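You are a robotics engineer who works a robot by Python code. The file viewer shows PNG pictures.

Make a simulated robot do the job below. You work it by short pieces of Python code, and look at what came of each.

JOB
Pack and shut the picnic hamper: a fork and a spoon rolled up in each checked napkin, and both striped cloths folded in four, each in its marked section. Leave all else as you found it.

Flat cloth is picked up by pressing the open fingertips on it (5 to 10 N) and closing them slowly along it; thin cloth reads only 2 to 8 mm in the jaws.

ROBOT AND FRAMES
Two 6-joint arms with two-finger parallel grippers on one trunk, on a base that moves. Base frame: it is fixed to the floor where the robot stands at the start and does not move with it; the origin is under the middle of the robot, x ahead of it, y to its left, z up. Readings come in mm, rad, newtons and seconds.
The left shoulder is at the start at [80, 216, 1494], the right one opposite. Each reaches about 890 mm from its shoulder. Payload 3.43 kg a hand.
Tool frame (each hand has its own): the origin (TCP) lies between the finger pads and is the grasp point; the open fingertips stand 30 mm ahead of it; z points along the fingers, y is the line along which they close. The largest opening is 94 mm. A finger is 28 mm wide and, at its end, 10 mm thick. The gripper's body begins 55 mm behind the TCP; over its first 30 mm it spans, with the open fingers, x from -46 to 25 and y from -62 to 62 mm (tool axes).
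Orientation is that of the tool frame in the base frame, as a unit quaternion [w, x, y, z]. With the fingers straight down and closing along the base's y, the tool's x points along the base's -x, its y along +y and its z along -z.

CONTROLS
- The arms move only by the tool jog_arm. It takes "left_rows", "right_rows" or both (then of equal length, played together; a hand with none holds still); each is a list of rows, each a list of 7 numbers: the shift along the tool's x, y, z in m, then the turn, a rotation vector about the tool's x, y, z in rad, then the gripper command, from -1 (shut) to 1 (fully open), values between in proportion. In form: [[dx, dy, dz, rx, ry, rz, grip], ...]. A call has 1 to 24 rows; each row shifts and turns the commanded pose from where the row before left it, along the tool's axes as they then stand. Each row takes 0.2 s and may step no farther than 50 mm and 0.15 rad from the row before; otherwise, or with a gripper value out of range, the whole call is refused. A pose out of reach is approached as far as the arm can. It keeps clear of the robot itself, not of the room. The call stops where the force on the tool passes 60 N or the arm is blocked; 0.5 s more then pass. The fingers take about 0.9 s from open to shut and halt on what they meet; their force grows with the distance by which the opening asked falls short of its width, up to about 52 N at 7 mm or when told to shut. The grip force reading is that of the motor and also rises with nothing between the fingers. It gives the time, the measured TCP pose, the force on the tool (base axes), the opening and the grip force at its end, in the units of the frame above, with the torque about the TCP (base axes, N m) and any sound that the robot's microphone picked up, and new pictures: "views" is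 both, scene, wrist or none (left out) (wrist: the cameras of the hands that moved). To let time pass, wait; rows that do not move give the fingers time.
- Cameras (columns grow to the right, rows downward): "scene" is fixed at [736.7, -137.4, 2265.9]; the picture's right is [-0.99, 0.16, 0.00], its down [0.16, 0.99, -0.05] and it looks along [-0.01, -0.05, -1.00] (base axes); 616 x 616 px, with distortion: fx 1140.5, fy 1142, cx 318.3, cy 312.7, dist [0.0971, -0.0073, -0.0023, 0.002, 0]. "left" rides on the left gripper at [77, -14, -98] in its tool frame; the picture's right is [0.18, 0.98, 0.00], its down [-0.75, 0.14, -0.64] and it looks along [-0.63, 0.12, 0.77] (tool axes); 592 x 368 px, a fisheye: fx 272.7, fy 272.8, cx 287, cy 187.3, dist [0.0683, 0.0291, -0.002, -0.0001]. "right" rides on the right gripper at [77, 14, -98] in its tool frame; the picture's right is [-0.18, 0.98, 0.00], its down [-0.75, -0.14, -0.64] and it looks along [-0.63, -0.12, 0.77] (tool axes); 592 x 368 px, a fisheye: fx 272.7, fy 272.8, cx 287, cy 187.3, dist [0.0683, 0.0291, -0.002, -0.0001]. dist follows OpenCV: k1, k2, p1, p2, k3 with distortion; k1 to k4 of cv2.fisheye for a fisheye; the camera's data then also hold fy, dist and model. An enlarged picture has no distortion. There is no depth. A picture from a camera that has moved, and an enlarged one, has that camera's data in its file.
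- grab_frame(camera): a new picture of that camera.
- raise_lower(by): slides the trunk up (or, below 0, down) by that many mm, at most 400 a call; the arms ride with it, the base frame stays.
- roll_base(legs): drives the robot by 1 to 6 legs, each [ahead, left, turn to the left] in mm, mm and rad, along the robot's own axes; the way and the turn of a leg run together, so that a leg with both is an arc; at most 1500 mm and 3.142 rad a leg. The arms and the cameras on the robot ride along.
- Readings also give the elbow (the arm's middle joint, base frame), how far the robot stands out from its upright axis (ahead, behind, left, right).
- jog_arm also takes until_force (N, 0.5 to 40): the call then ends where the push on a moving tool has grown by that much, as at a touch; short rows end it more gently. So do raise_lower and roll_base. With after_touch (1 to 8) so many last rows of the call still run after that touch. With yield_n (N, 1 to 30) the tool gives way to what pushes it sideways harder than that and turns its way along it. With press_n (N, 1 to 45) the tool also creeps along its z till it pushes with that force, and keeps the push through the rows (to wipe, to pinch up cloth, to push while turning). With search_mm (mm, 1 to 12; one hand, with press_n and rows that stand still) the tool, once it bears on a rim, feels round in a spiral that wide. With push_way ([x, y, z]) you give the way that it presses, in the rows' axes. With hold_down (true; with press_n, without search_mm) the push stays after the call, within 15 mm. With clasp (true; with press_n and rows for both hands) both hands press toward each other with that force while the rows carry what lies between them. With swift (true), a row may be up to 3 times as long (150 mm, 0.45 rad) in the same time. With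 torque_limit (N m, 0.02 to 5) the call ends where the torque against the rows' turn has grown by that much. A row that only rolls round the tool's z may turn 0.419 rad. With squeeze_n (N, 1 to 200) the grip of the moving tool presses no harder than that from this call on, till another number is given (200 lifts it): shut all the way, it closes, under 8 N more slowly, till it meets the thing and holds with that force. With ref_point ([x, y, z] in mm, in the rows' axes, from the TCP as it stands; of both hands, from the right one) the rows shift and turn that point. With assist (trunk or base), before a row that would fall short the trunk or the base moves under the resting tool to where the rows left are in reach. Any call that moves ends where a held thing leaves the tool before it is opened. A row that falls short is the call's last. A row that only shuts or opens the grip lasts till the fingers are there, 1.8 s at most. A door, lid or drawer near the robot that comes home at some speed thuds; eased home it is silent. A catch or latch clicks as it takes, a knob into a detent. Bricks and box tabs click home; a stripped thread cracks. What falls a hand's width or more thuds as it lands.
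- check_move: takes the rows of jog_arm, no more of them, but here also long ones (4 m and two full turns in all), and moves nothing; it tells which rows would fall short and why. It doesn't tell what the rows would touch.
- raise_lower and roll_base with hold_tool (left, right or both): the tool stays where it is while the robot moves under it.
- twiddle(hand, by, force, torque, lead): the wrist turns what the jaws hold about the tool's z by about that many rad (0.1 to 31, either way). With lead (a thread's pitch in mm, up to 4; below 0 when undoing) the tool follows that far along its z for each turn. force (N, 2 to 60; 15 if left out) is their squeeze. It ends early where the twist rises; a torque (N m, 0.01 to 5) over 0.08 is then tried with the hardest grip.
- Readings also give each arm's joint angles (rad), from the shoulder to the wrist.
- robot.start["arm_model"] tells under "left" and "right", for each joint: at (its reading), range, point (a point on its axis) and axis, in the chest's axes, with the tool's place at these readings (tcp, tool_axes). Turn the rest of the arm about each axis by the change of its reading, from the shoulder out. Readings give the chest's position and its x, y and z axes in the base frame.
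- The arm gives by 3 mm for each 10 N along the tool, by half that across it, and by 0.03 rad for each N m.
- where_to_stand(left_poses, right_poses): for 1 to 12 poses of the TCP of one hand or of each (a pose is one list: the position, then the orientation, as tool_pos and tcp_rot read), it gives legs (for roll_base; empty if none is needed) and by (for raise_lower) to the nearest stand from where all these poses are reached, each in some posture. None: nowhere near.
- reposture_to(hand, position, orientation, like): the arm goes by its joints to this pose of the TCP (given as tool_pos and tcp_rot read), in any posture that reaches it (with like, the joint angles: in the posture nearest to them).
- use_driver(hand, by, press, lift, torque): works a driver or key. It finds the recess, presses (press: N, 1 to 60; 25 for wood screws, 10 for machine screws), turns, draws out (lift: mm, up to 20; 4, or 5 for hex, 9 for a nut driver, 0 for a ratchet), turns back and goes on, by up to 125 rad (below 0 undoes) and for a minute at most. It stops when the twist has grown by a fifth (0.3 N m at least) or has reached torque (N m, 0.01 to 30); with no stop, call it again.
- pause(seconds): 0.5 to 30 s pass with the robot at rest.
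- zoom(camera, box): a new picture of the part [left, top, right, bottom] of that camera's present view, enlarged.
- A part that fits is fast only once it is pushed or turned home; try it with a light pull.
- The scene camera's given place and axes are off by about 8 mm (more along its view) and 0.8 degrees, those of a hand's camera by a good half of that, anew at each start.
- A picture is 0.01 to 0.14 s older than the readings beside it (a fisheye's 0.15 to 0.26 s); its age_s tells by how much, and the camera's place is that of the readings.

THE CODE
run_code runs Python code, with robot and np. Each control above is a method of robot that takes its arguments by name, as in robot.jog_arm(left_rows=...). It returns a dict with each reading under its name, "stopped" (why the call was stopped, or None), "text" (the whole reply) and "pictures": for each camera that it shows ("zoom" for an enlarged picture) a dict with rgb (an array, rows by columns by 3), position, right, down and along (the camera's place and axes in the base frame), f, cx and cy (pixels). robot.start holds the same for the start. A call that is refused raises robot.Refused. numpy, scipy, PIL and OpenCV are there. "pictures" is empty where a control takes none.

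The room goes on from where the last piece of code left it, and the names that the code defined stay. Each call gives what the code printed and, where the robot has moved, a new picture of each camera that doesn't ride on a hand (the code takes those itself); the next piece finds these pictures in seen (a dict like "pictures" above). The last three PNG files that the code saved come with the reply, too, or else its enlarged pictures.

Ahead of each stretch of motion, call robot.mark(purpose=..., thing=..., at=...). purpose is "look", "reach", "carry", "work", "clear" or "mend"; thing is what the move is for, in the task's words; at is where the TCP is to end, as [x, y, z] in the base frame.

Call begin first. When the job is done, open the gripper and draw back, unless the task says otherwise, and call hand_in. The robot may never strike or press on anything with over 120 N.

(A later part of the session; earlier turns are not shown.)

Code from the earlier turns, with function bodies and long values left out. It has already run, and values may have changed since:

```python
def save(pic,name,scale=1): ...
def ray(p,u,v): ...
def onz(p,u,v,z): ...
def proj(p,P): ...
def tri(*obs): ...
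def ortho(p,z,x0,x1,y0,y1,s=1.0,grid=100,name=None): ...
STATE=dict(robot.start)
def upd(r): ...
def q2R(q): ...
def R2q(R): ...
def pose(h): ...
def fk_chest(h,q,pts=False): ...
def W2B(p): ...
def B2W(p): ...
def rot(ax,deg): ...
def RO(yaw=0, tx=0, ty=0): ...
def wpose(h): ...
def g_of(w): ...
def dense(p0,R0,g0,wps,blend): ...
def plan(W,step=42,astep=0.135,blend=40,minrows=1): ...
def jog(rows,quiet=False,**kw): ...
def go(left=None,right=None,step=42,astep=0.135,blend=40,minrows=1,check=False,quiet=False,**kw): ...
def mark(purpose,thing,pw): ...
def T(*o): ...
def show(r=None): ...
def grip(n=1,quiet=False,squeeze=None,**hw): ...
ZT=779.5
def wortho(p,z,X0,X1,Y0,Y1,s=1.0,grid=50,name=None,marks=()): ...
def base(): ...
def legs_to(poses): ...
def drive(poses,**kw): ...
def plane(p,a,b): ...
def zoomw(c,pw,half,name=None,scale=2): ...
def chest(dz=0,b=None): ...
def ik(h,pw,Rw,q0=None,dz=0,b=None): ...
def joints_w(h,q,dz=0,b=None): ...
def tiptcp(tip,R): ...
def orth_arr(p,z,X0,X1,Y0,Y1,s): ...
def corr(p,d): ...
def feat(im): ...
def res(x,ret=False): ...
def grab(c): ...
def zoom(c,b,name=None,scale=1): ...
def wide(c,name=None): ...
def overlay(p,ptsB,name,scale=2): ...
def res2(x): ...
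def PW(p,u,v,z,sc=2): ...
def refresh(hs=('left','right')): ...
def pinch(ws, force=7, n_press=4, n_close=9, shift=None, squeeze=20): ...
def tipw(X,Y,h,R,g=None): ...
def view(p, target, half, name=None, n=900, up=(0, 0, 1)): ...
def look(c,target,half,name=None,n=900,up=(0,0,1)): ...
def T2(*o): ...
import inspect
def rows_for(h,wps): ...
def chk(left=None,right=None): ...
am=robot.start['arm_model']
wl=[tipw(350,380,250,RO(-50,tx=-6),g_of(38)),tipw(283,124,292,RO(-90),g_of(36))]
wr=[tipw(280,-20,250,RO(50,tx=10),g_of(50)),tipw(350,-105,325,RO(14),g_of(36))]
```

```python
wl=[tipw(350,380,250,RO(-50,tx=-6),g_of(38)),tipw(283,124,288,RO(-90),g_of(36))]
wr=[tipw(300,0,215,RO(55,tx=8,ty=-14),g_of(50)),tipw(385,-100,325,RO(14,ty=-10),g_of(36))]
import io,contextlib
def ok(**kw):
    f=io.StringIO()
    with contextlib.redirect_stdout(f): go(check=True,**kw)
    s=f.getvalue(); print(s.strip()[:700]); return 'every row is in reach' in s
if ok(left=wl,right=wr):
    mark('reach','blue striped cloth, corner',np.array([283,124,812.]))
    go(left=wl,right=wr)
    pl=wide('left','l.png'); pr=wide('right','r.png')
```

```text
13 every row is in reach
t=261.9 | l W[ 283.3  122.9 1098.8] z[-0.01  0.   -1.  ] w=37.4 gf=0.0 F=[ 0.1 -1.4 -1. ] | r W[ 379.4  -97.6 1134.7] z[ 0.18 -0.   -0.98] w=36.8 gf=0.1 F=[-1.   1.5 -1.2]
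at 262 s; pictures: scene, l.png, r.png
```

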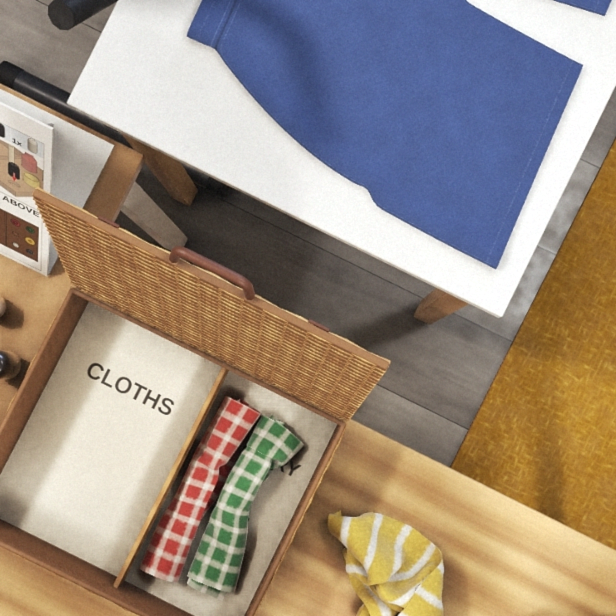

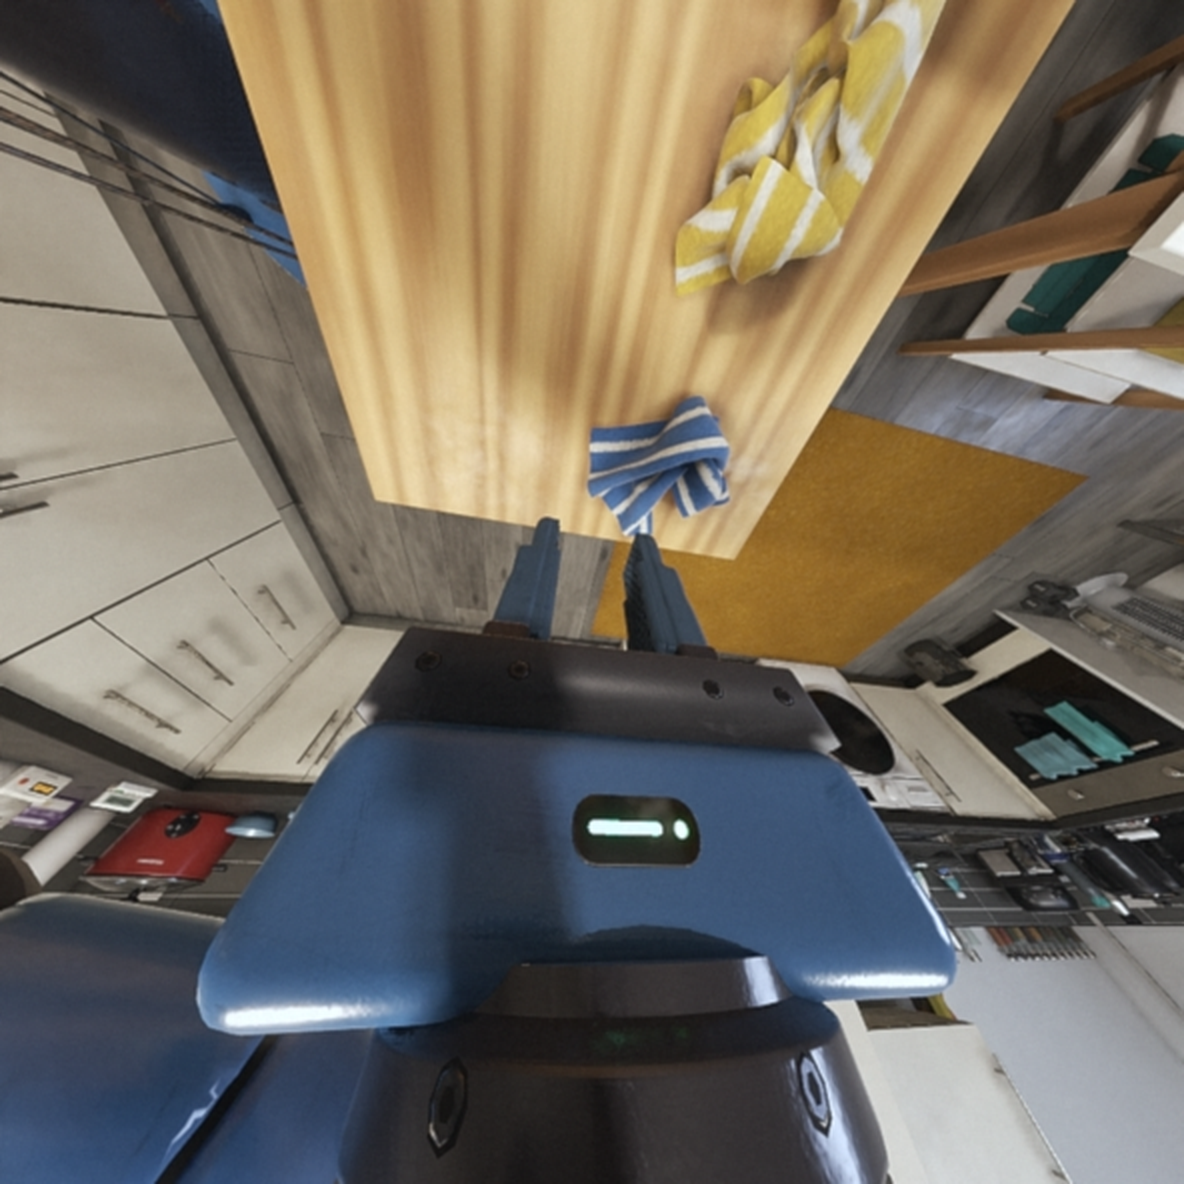

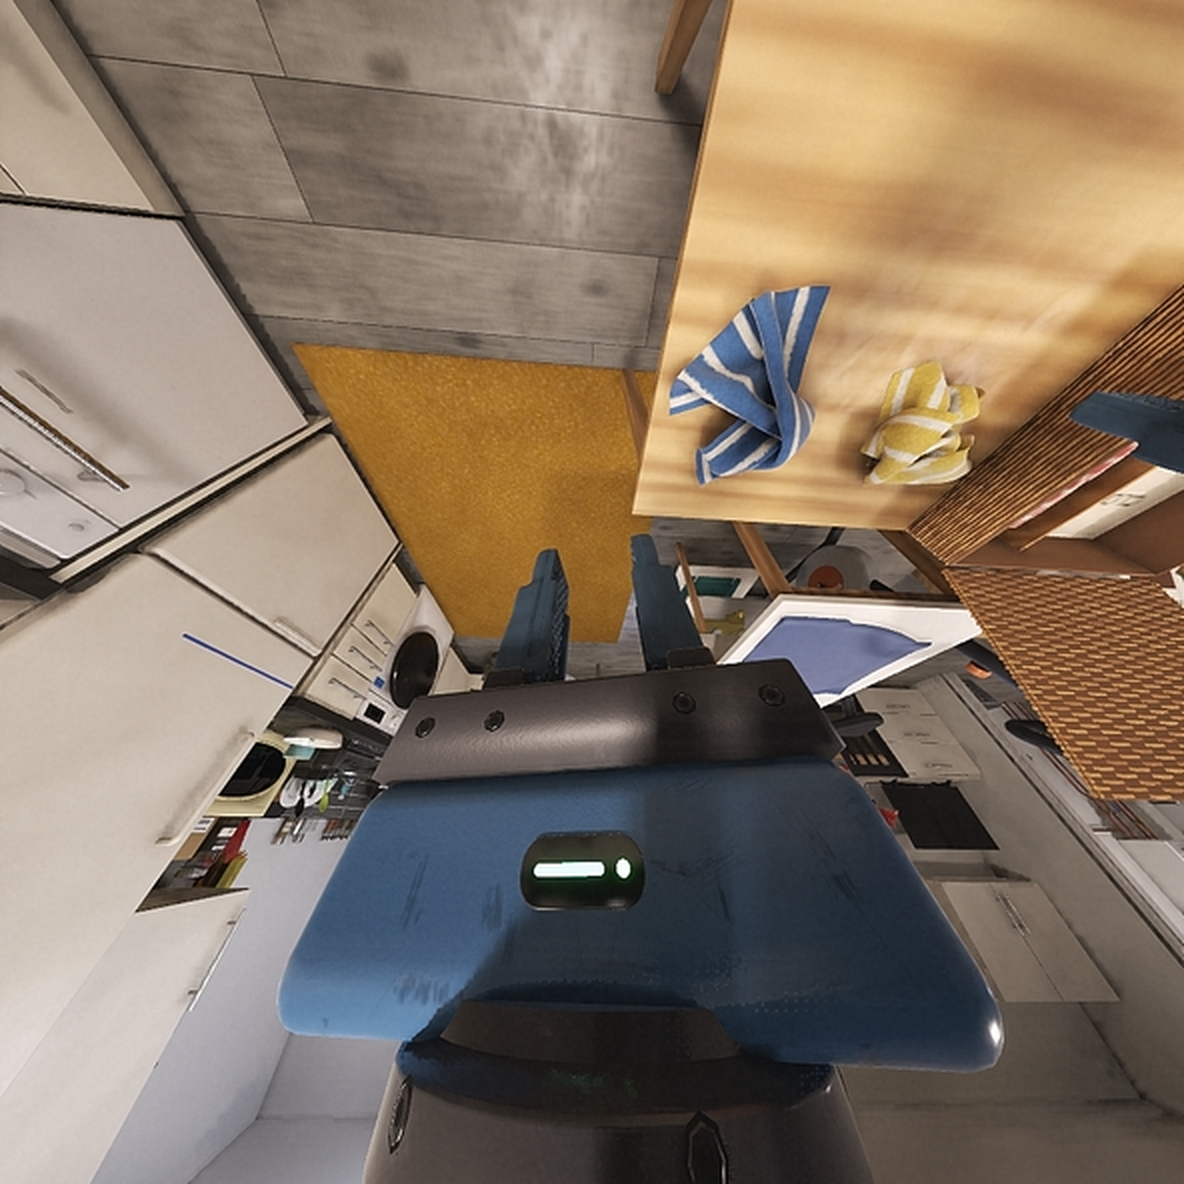

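```python
YL1=look('left',np.array([410,365,795.]),135,'a.png',up=(1,0,0))
YR1=look('right',np.array([410,365,795.]),125,'b.png')
BR1=look('right',np.array([390,80,790.]),150,None,up=(1,0,0))
wortho(BR1,ZT+2,240,560,-60,240,3,50,'c.png')
LidR=look('right',np.array([600,600,1040.]),260,None)
print(STATE['chest position'])
```

```text
[1100.5, 635.0, 1457.7]
at 262 s; pictures: a.png, b.png, c.png
```

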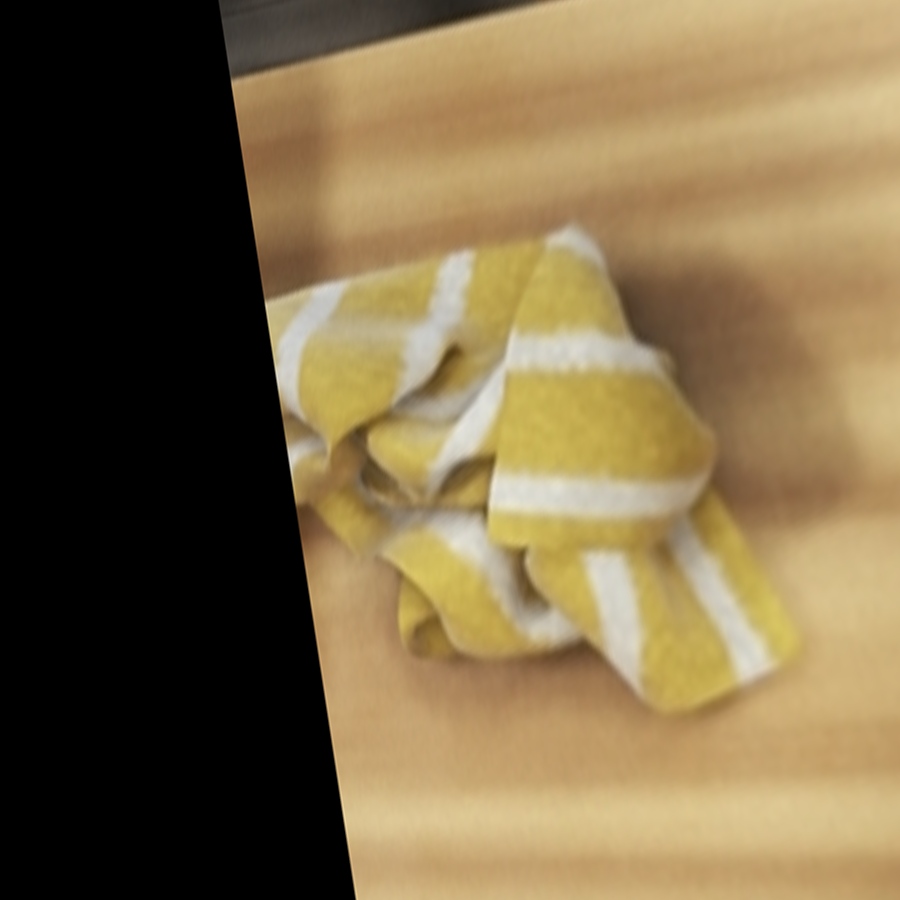

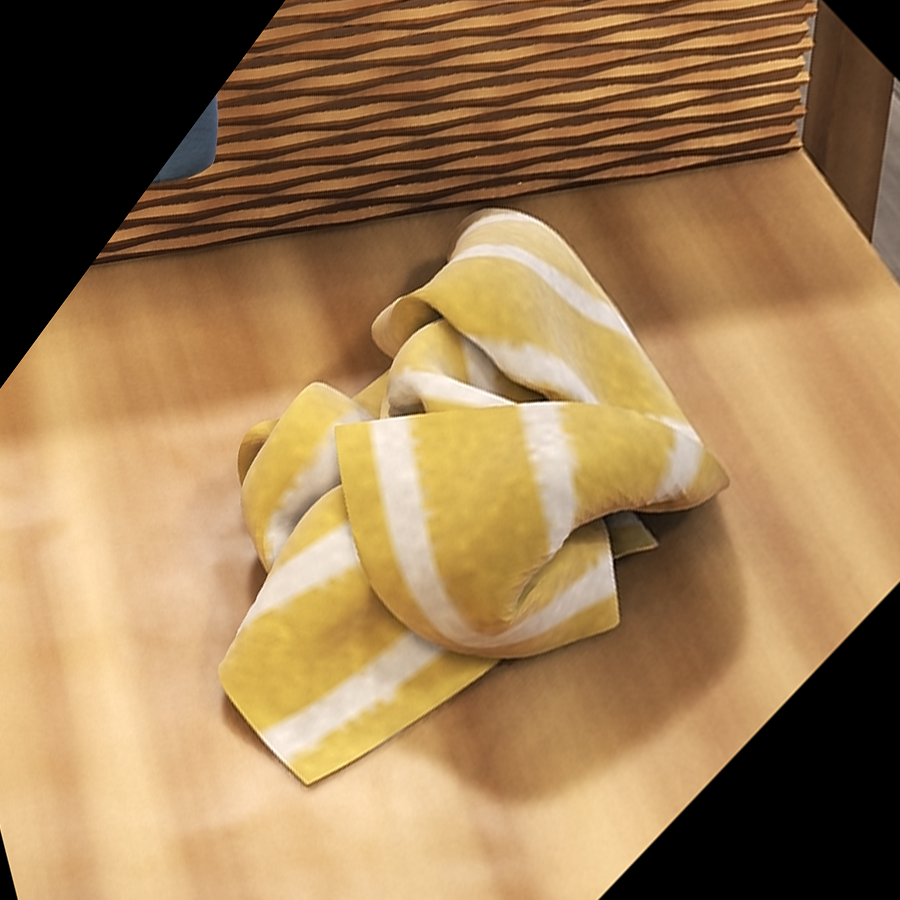

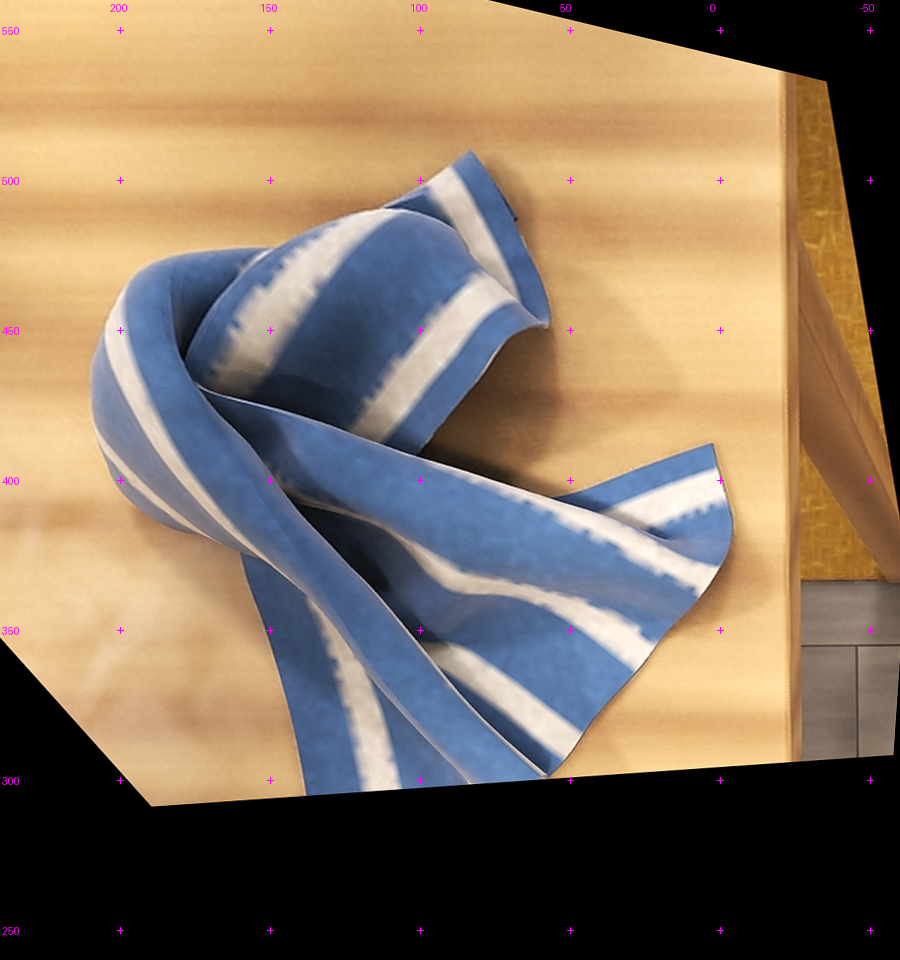

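```python
upd(robot.raise_lower(by=-262)); show()
pl=look('left',np.array([295,120,782.]),60,None,up=(1,0,0))
wortho(pl,ZT+2,240,350,60,180,6,10,'a.png')
pr=look('right',np.array([395,10,785.]),60,'b.png')
wortho(pr,ZT+2,340,450,-40,80,6,10,'c.png')
```

```text
t=265.6 | l W[283.5 122.6 837.2] z[-0.  0. -1.] w=37.4 gf=0.0 F=[-0.4 -0.9  0.9] | r W[379.1 -97.6 873.6] z[ 0.18 -0.   -0.98] w=36.8 gf=0.1 F=[-1.7  0.6  1.3]
at 266 s; pictures: scene, a.png, b.png, c.png
```

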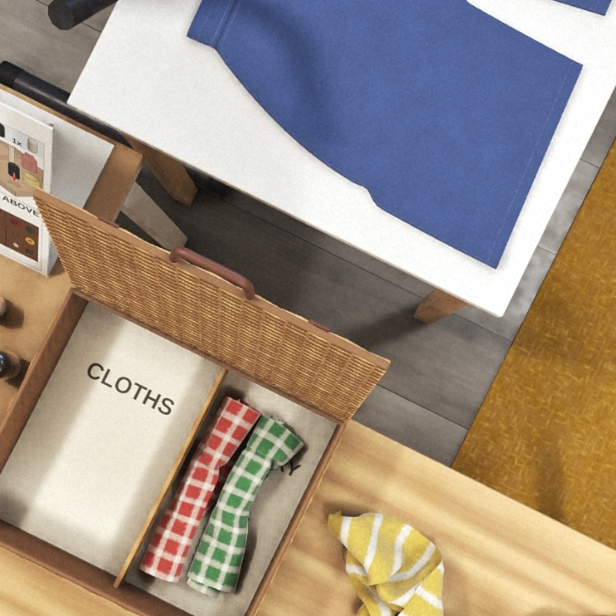

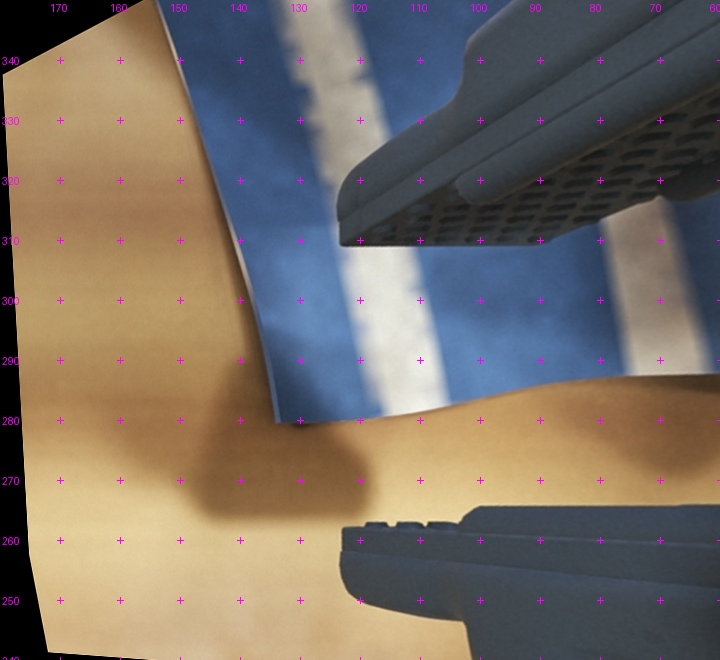

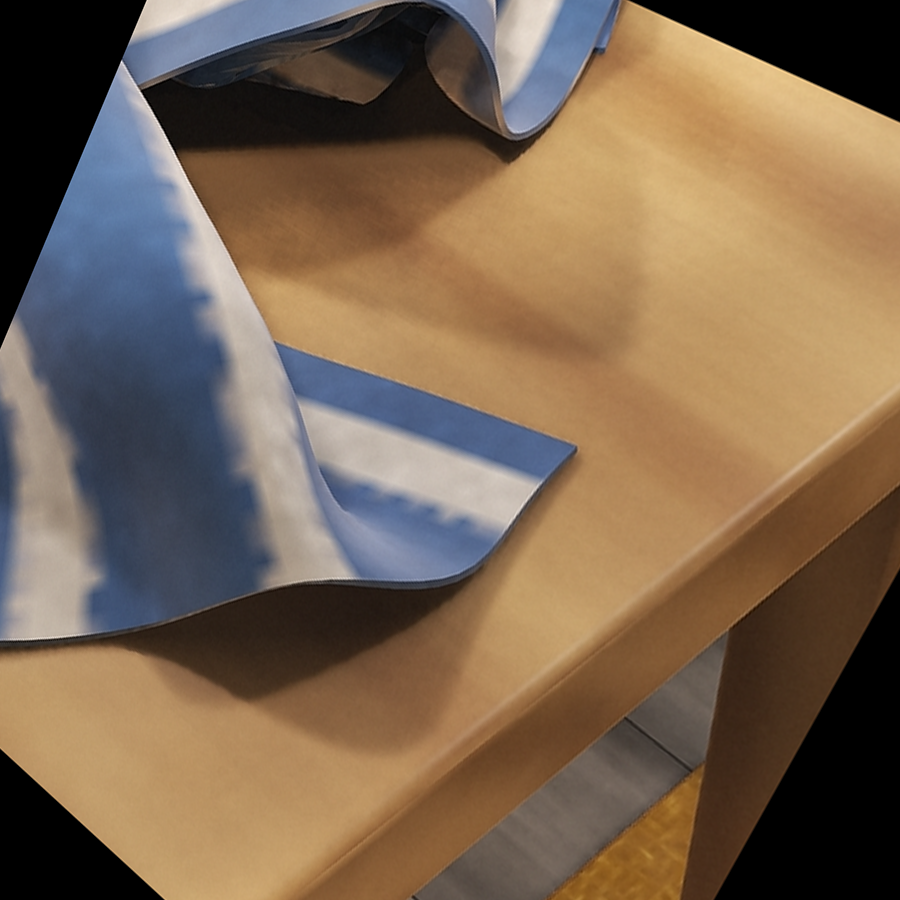

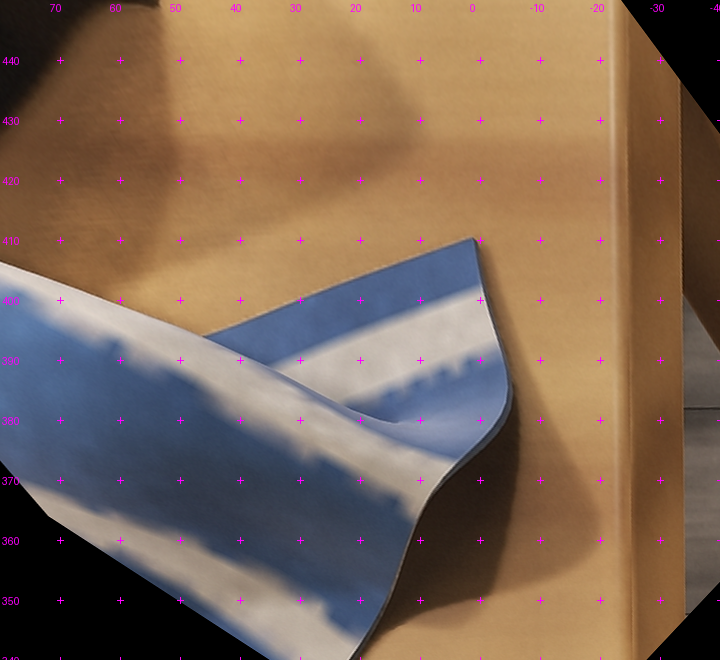

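```python
go(left=[(np.array([282,121.5,812.5]),RO(-86),g_of(37))],step=14)
mark('work','blue striped cloth, corner',np.array([282,121.5,810.]))
pinch({'left':37},n_press=3,n_close=5)
pl=look('left',np.array([290,120,790.]),60,'a.png')
pr=look('right',np.array([290,120,790.]),70,'b.png')
```

```text
t=266.4 | l W[281.8 122.1 811.9] z[-0. -0. -1.] w=37.4 gf=0.3 F=[ 0.4  0.8 -0.1] | r W[379.3 -97.8 872.7] z[ 0.18 -0.   -0.98] w=36.8 gf=0.0 F=[-1.9  0.7  1.5] 
t=275.1 | l W[282.4 121.1 811.5] z[ 0.01 -0.   -1.  ] w=0.3 gf=2.0 F=[ 3.2 -0.8  6.5] | r W[378.9 -97.4 873.1] z[ 0.18 -0.   -0.98] w=36.8 gf=0.1 F=[-1.8  0.9  0.2] 
   {'left_mean force': [-1.47, -1.69, 6.72], 'right_mean force': [1.85, 0.93, 0.27]}
at 275 s; pictures: scene, a.png, b.png
```

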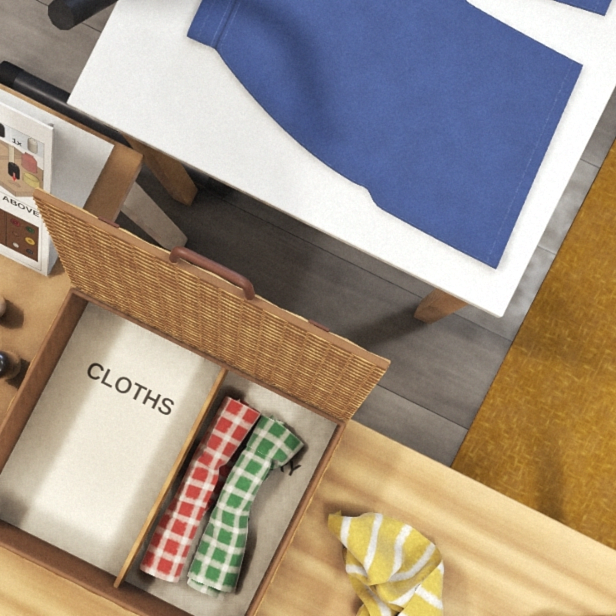

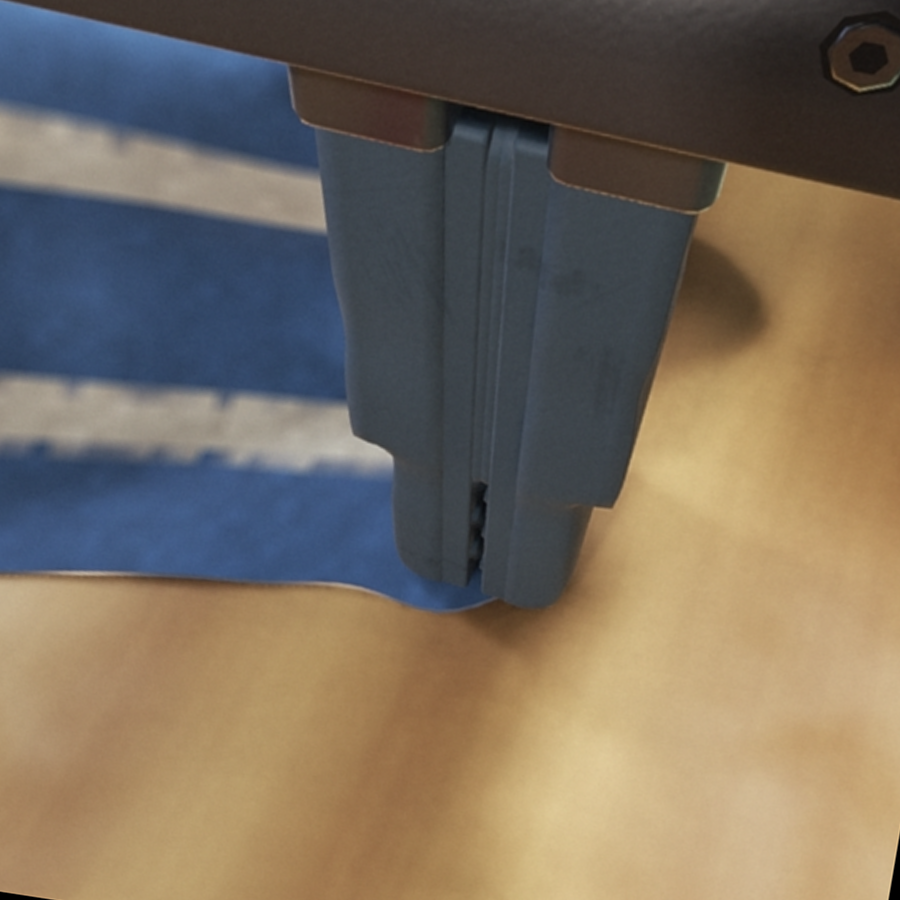

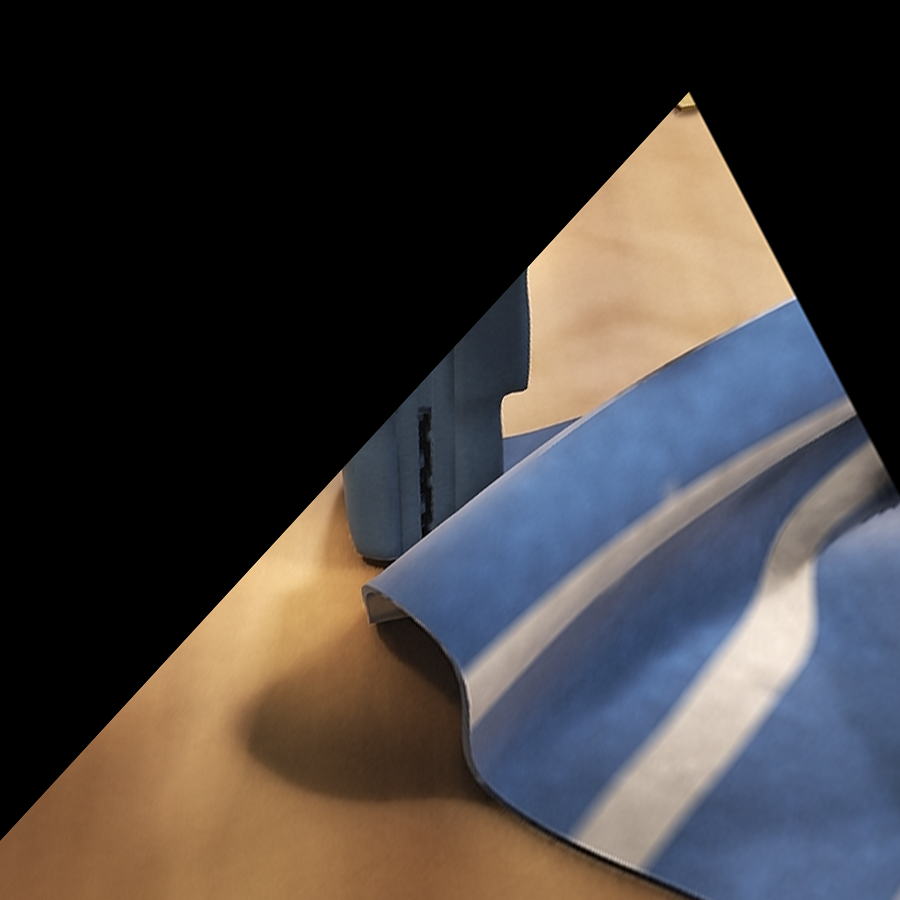

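```python
pl=look('left',np.array([300,120,782.]),90,None,up=(1,0,0))
wortho(pl,ZT+2,240,400,40,200,5,10,'a.png')
pr=look('right',np.array([360,60,785.]),130,None)
wortho(pr,ZT+2,240,450,-40,180,4,10,'b.png')
p=look('left',np.array([280,134,784.]),18,'c.png')
```

```text
at 275 s; pictures: a.png, b.png, c.png
```

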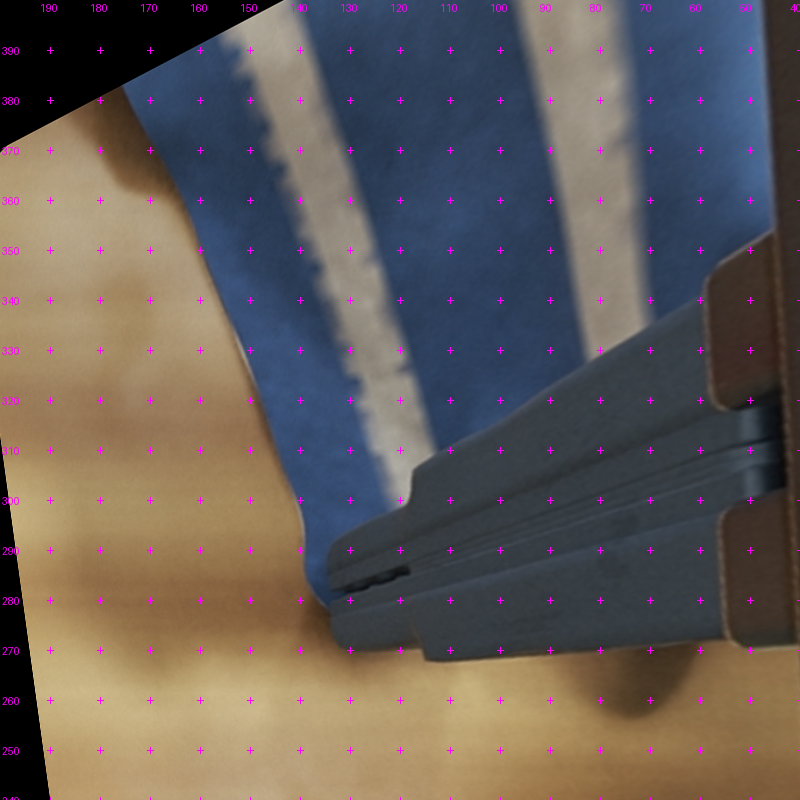

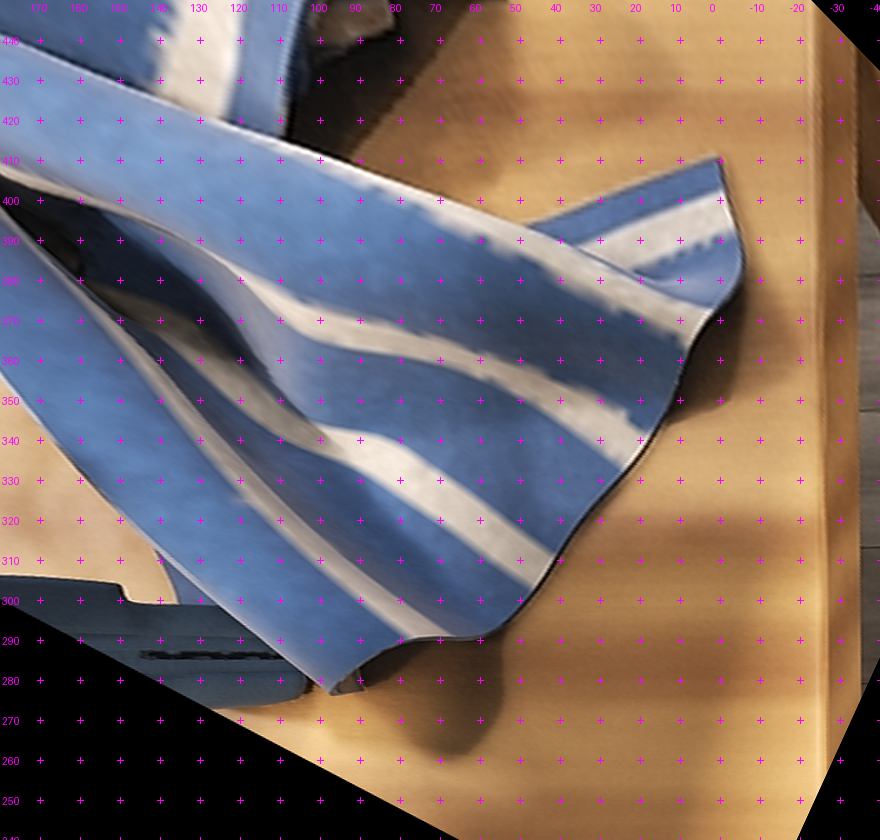

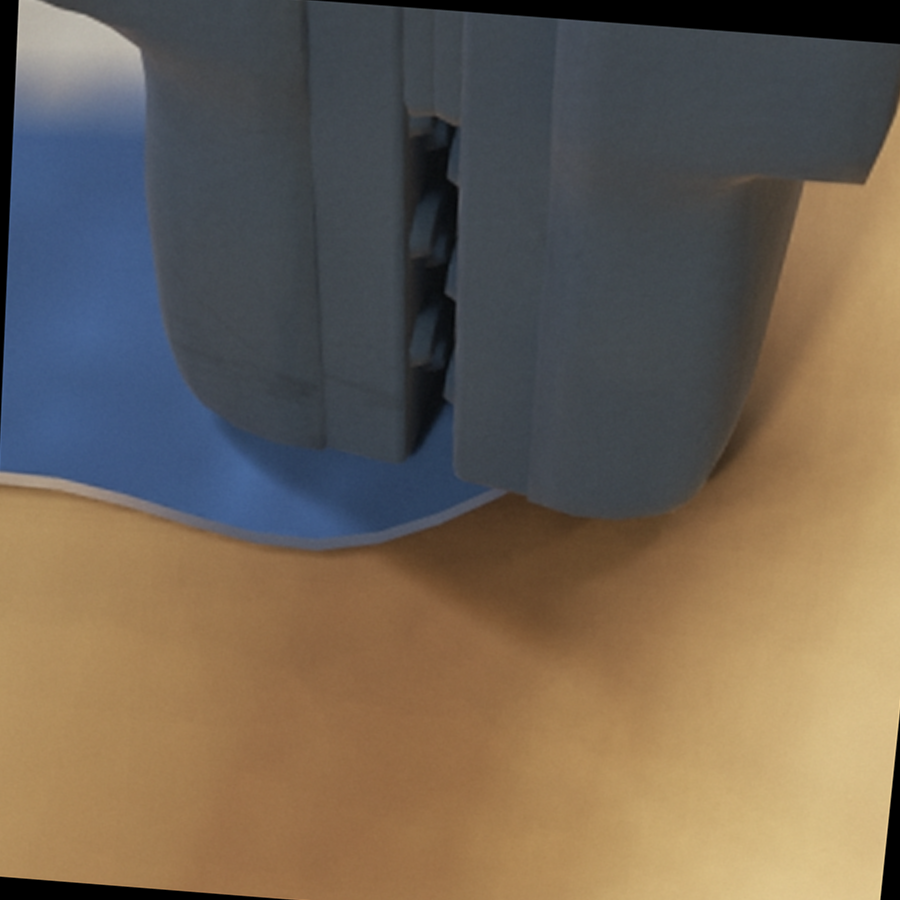

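```python
mark('mend','blue striped cloth, corner',np.array([292,122,822.]))
go(left=[(np.array([282.5,121.5,822]),RO(-86),g_of(2)),(np.array([292,122,824]),RO(-84),g_of(26))],step=10,blend=4)
pl=look('left',np.array([290,120,782.]),70,None,up=(1,0,0))
wortho(pl,ZT+2,240,350,60,180,6,10,'a.png')
pr=look('right',np.array([290,120,790.]),70,'b.png')
```

```text
t=275.9 | l W[291.2 122.7 819. ] z[-0.01  0.   -1.  ] w=26.2 gf=0.0 F=[-0.  -0.9 -1.3] | r W[379.3 -97.7 872.8] z[ 0.18 -0.   -0.98] w=36.8 gf=0.1 F=[-1.6  1.3 -0.1]
at 276 s; pictures: scene, a.png, b.png
```

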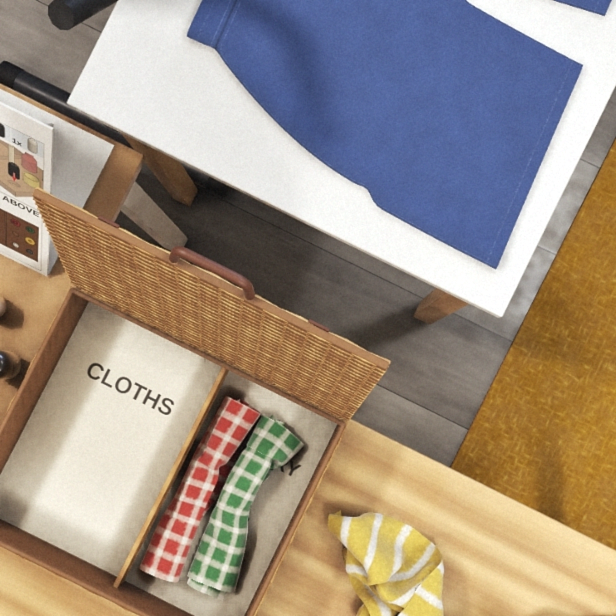

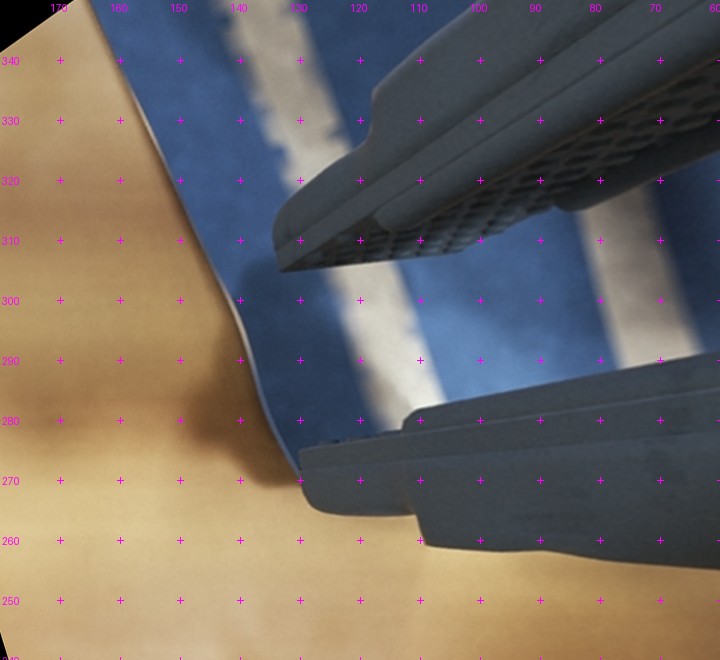

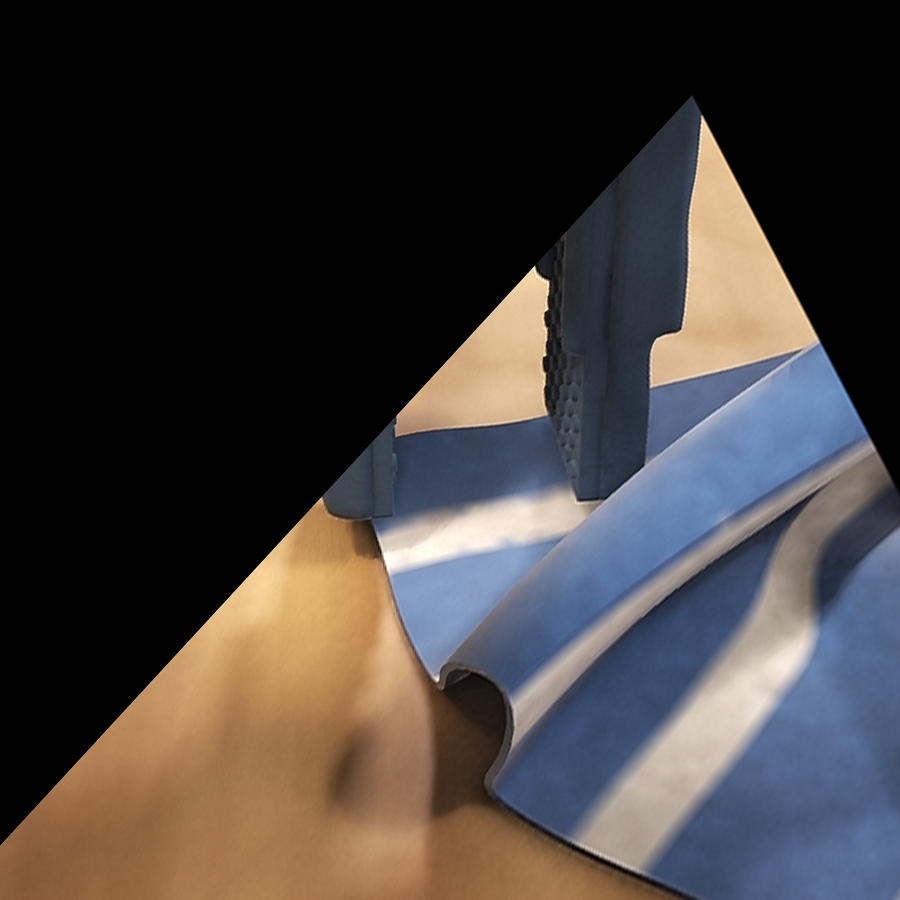

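```python
for uv in [(372,520),(385,558),(400,600),(415,640),(438,685),(400,436),(545,420),(655,387)]:
    print(PW(pr,*uv,ZT+2,sc=1).round(1))
```

```text
[277.7 113.5 781.5]
[279.7 104.  781.5]
[281.9  94.  781.5]
[284.   85.1 781.5]
[287.1  75.6 781.5]
[282.2 136.5 781.5]
[306.5 140.5 781.5]
[326.2 150.2 781.5]
at 276 s; pictures: none, as the robot has not moved
```

```python
go(left=[(np.array([297,122,817.]),RO(-79),g_of(28))],step=10)
pinch({'left':28},n_press=3,n_close=4)
pl=look('left',np.array([297,130,788.]),35,'a.png')
pr=look('right',np.array([297,120,790.]),60,'b.png')
```

```text
t=276.5 | l W[297.3 122.  817.1] z[-0.  0. -1.] w=26.2 gf=0.0 F=[-1.2 -0.1  1.2] | r W[379.4 -97.8 872.5] z[ 0.18 -0.   -0.98] w=36.8 gf=0.1 F=[-1.6  1.3 -0.2] 
t=280.1 | l W[297.7 121.5 811.5] z[ 0.01 -0.   -1.  ] w=2.1 gf=22.4 F=[0.2 1.3 7.2] | r W[378.7 -97.4 873.3] z[ 0.18 -0.   -0.98] w=36.8 gf=0.1 F=[-1.2  1.  -0.8] 
   {'left_mean force': [1.11, -0.88, 5.43], 'right_mean force': [1.65, 0.46, -0.69]}
at 280 s; pictures: scene, a.png, b.png
```

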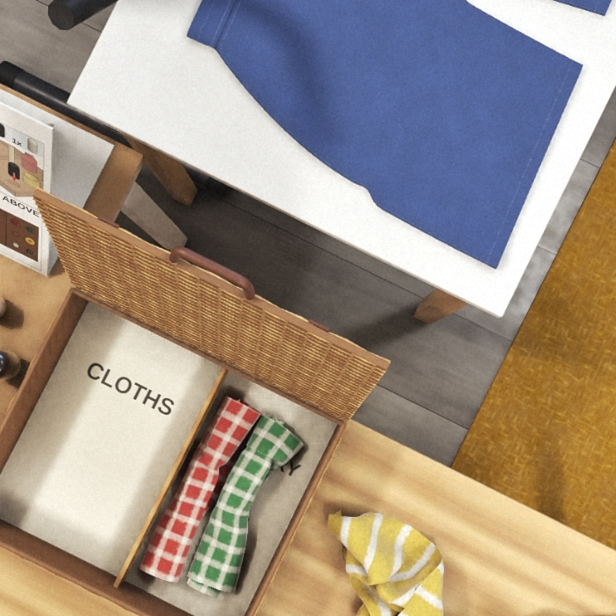

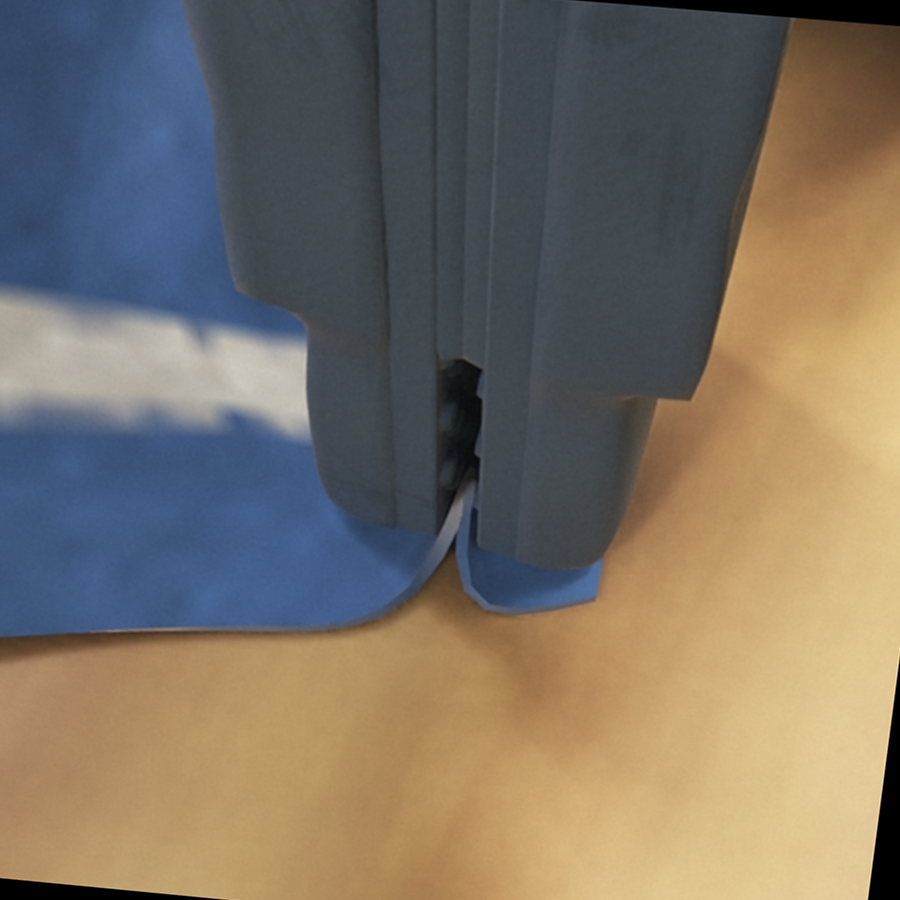

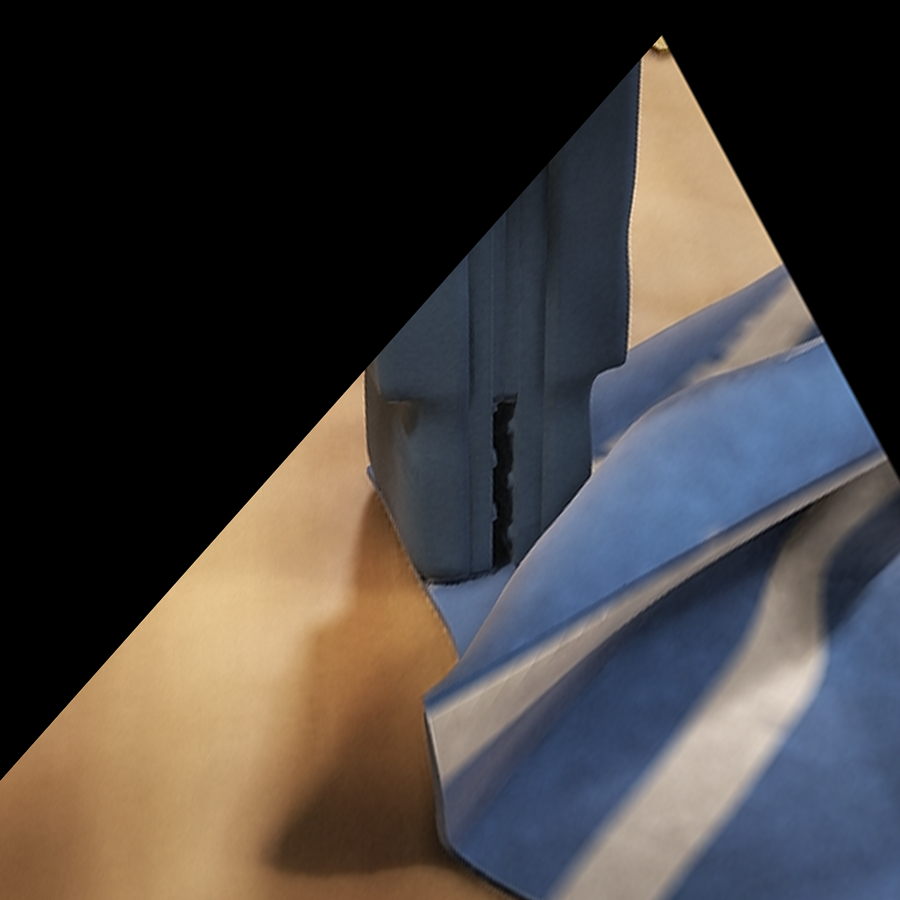

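```python
wl=[tipw(290,135,22,RO(-75)),tipw(252,208,22,RO(-56))]
wr=[tipw(388,-80,60,RO(20,ty=-6),g_of(28)),tipw(395,-25,55,RO(30),g_of(28))]
if ok(left=wl,right=wr,step=25):
    mark('work','blue striped cloth, straighten its edge',np.array([252,208,832.]))
    go(left=wl,right=wr,step=25)
    pr=wide('right','r.png')
    wortho(pr,ZT+2,220,520,-40,260,3,50,'a.png')
    pl=look('left',np.array([360,90,785.]),150,'b.png')
```

```text
5 every row is in reach
t=282.5 | l W[252.2 209.5 826.6] z[-0.  0. -1.] w=2.1 gf=22.3 F=[ 1.  -0.2  0.9] | r W[395.9 -24.8 864.2] z[-0.   -0.01 -1.  ] w=28.7 gf=0.0 F=[-0.8  0.9 -0.3]
at 283 s; pictures: scene, r.png, a.png, b.png
```

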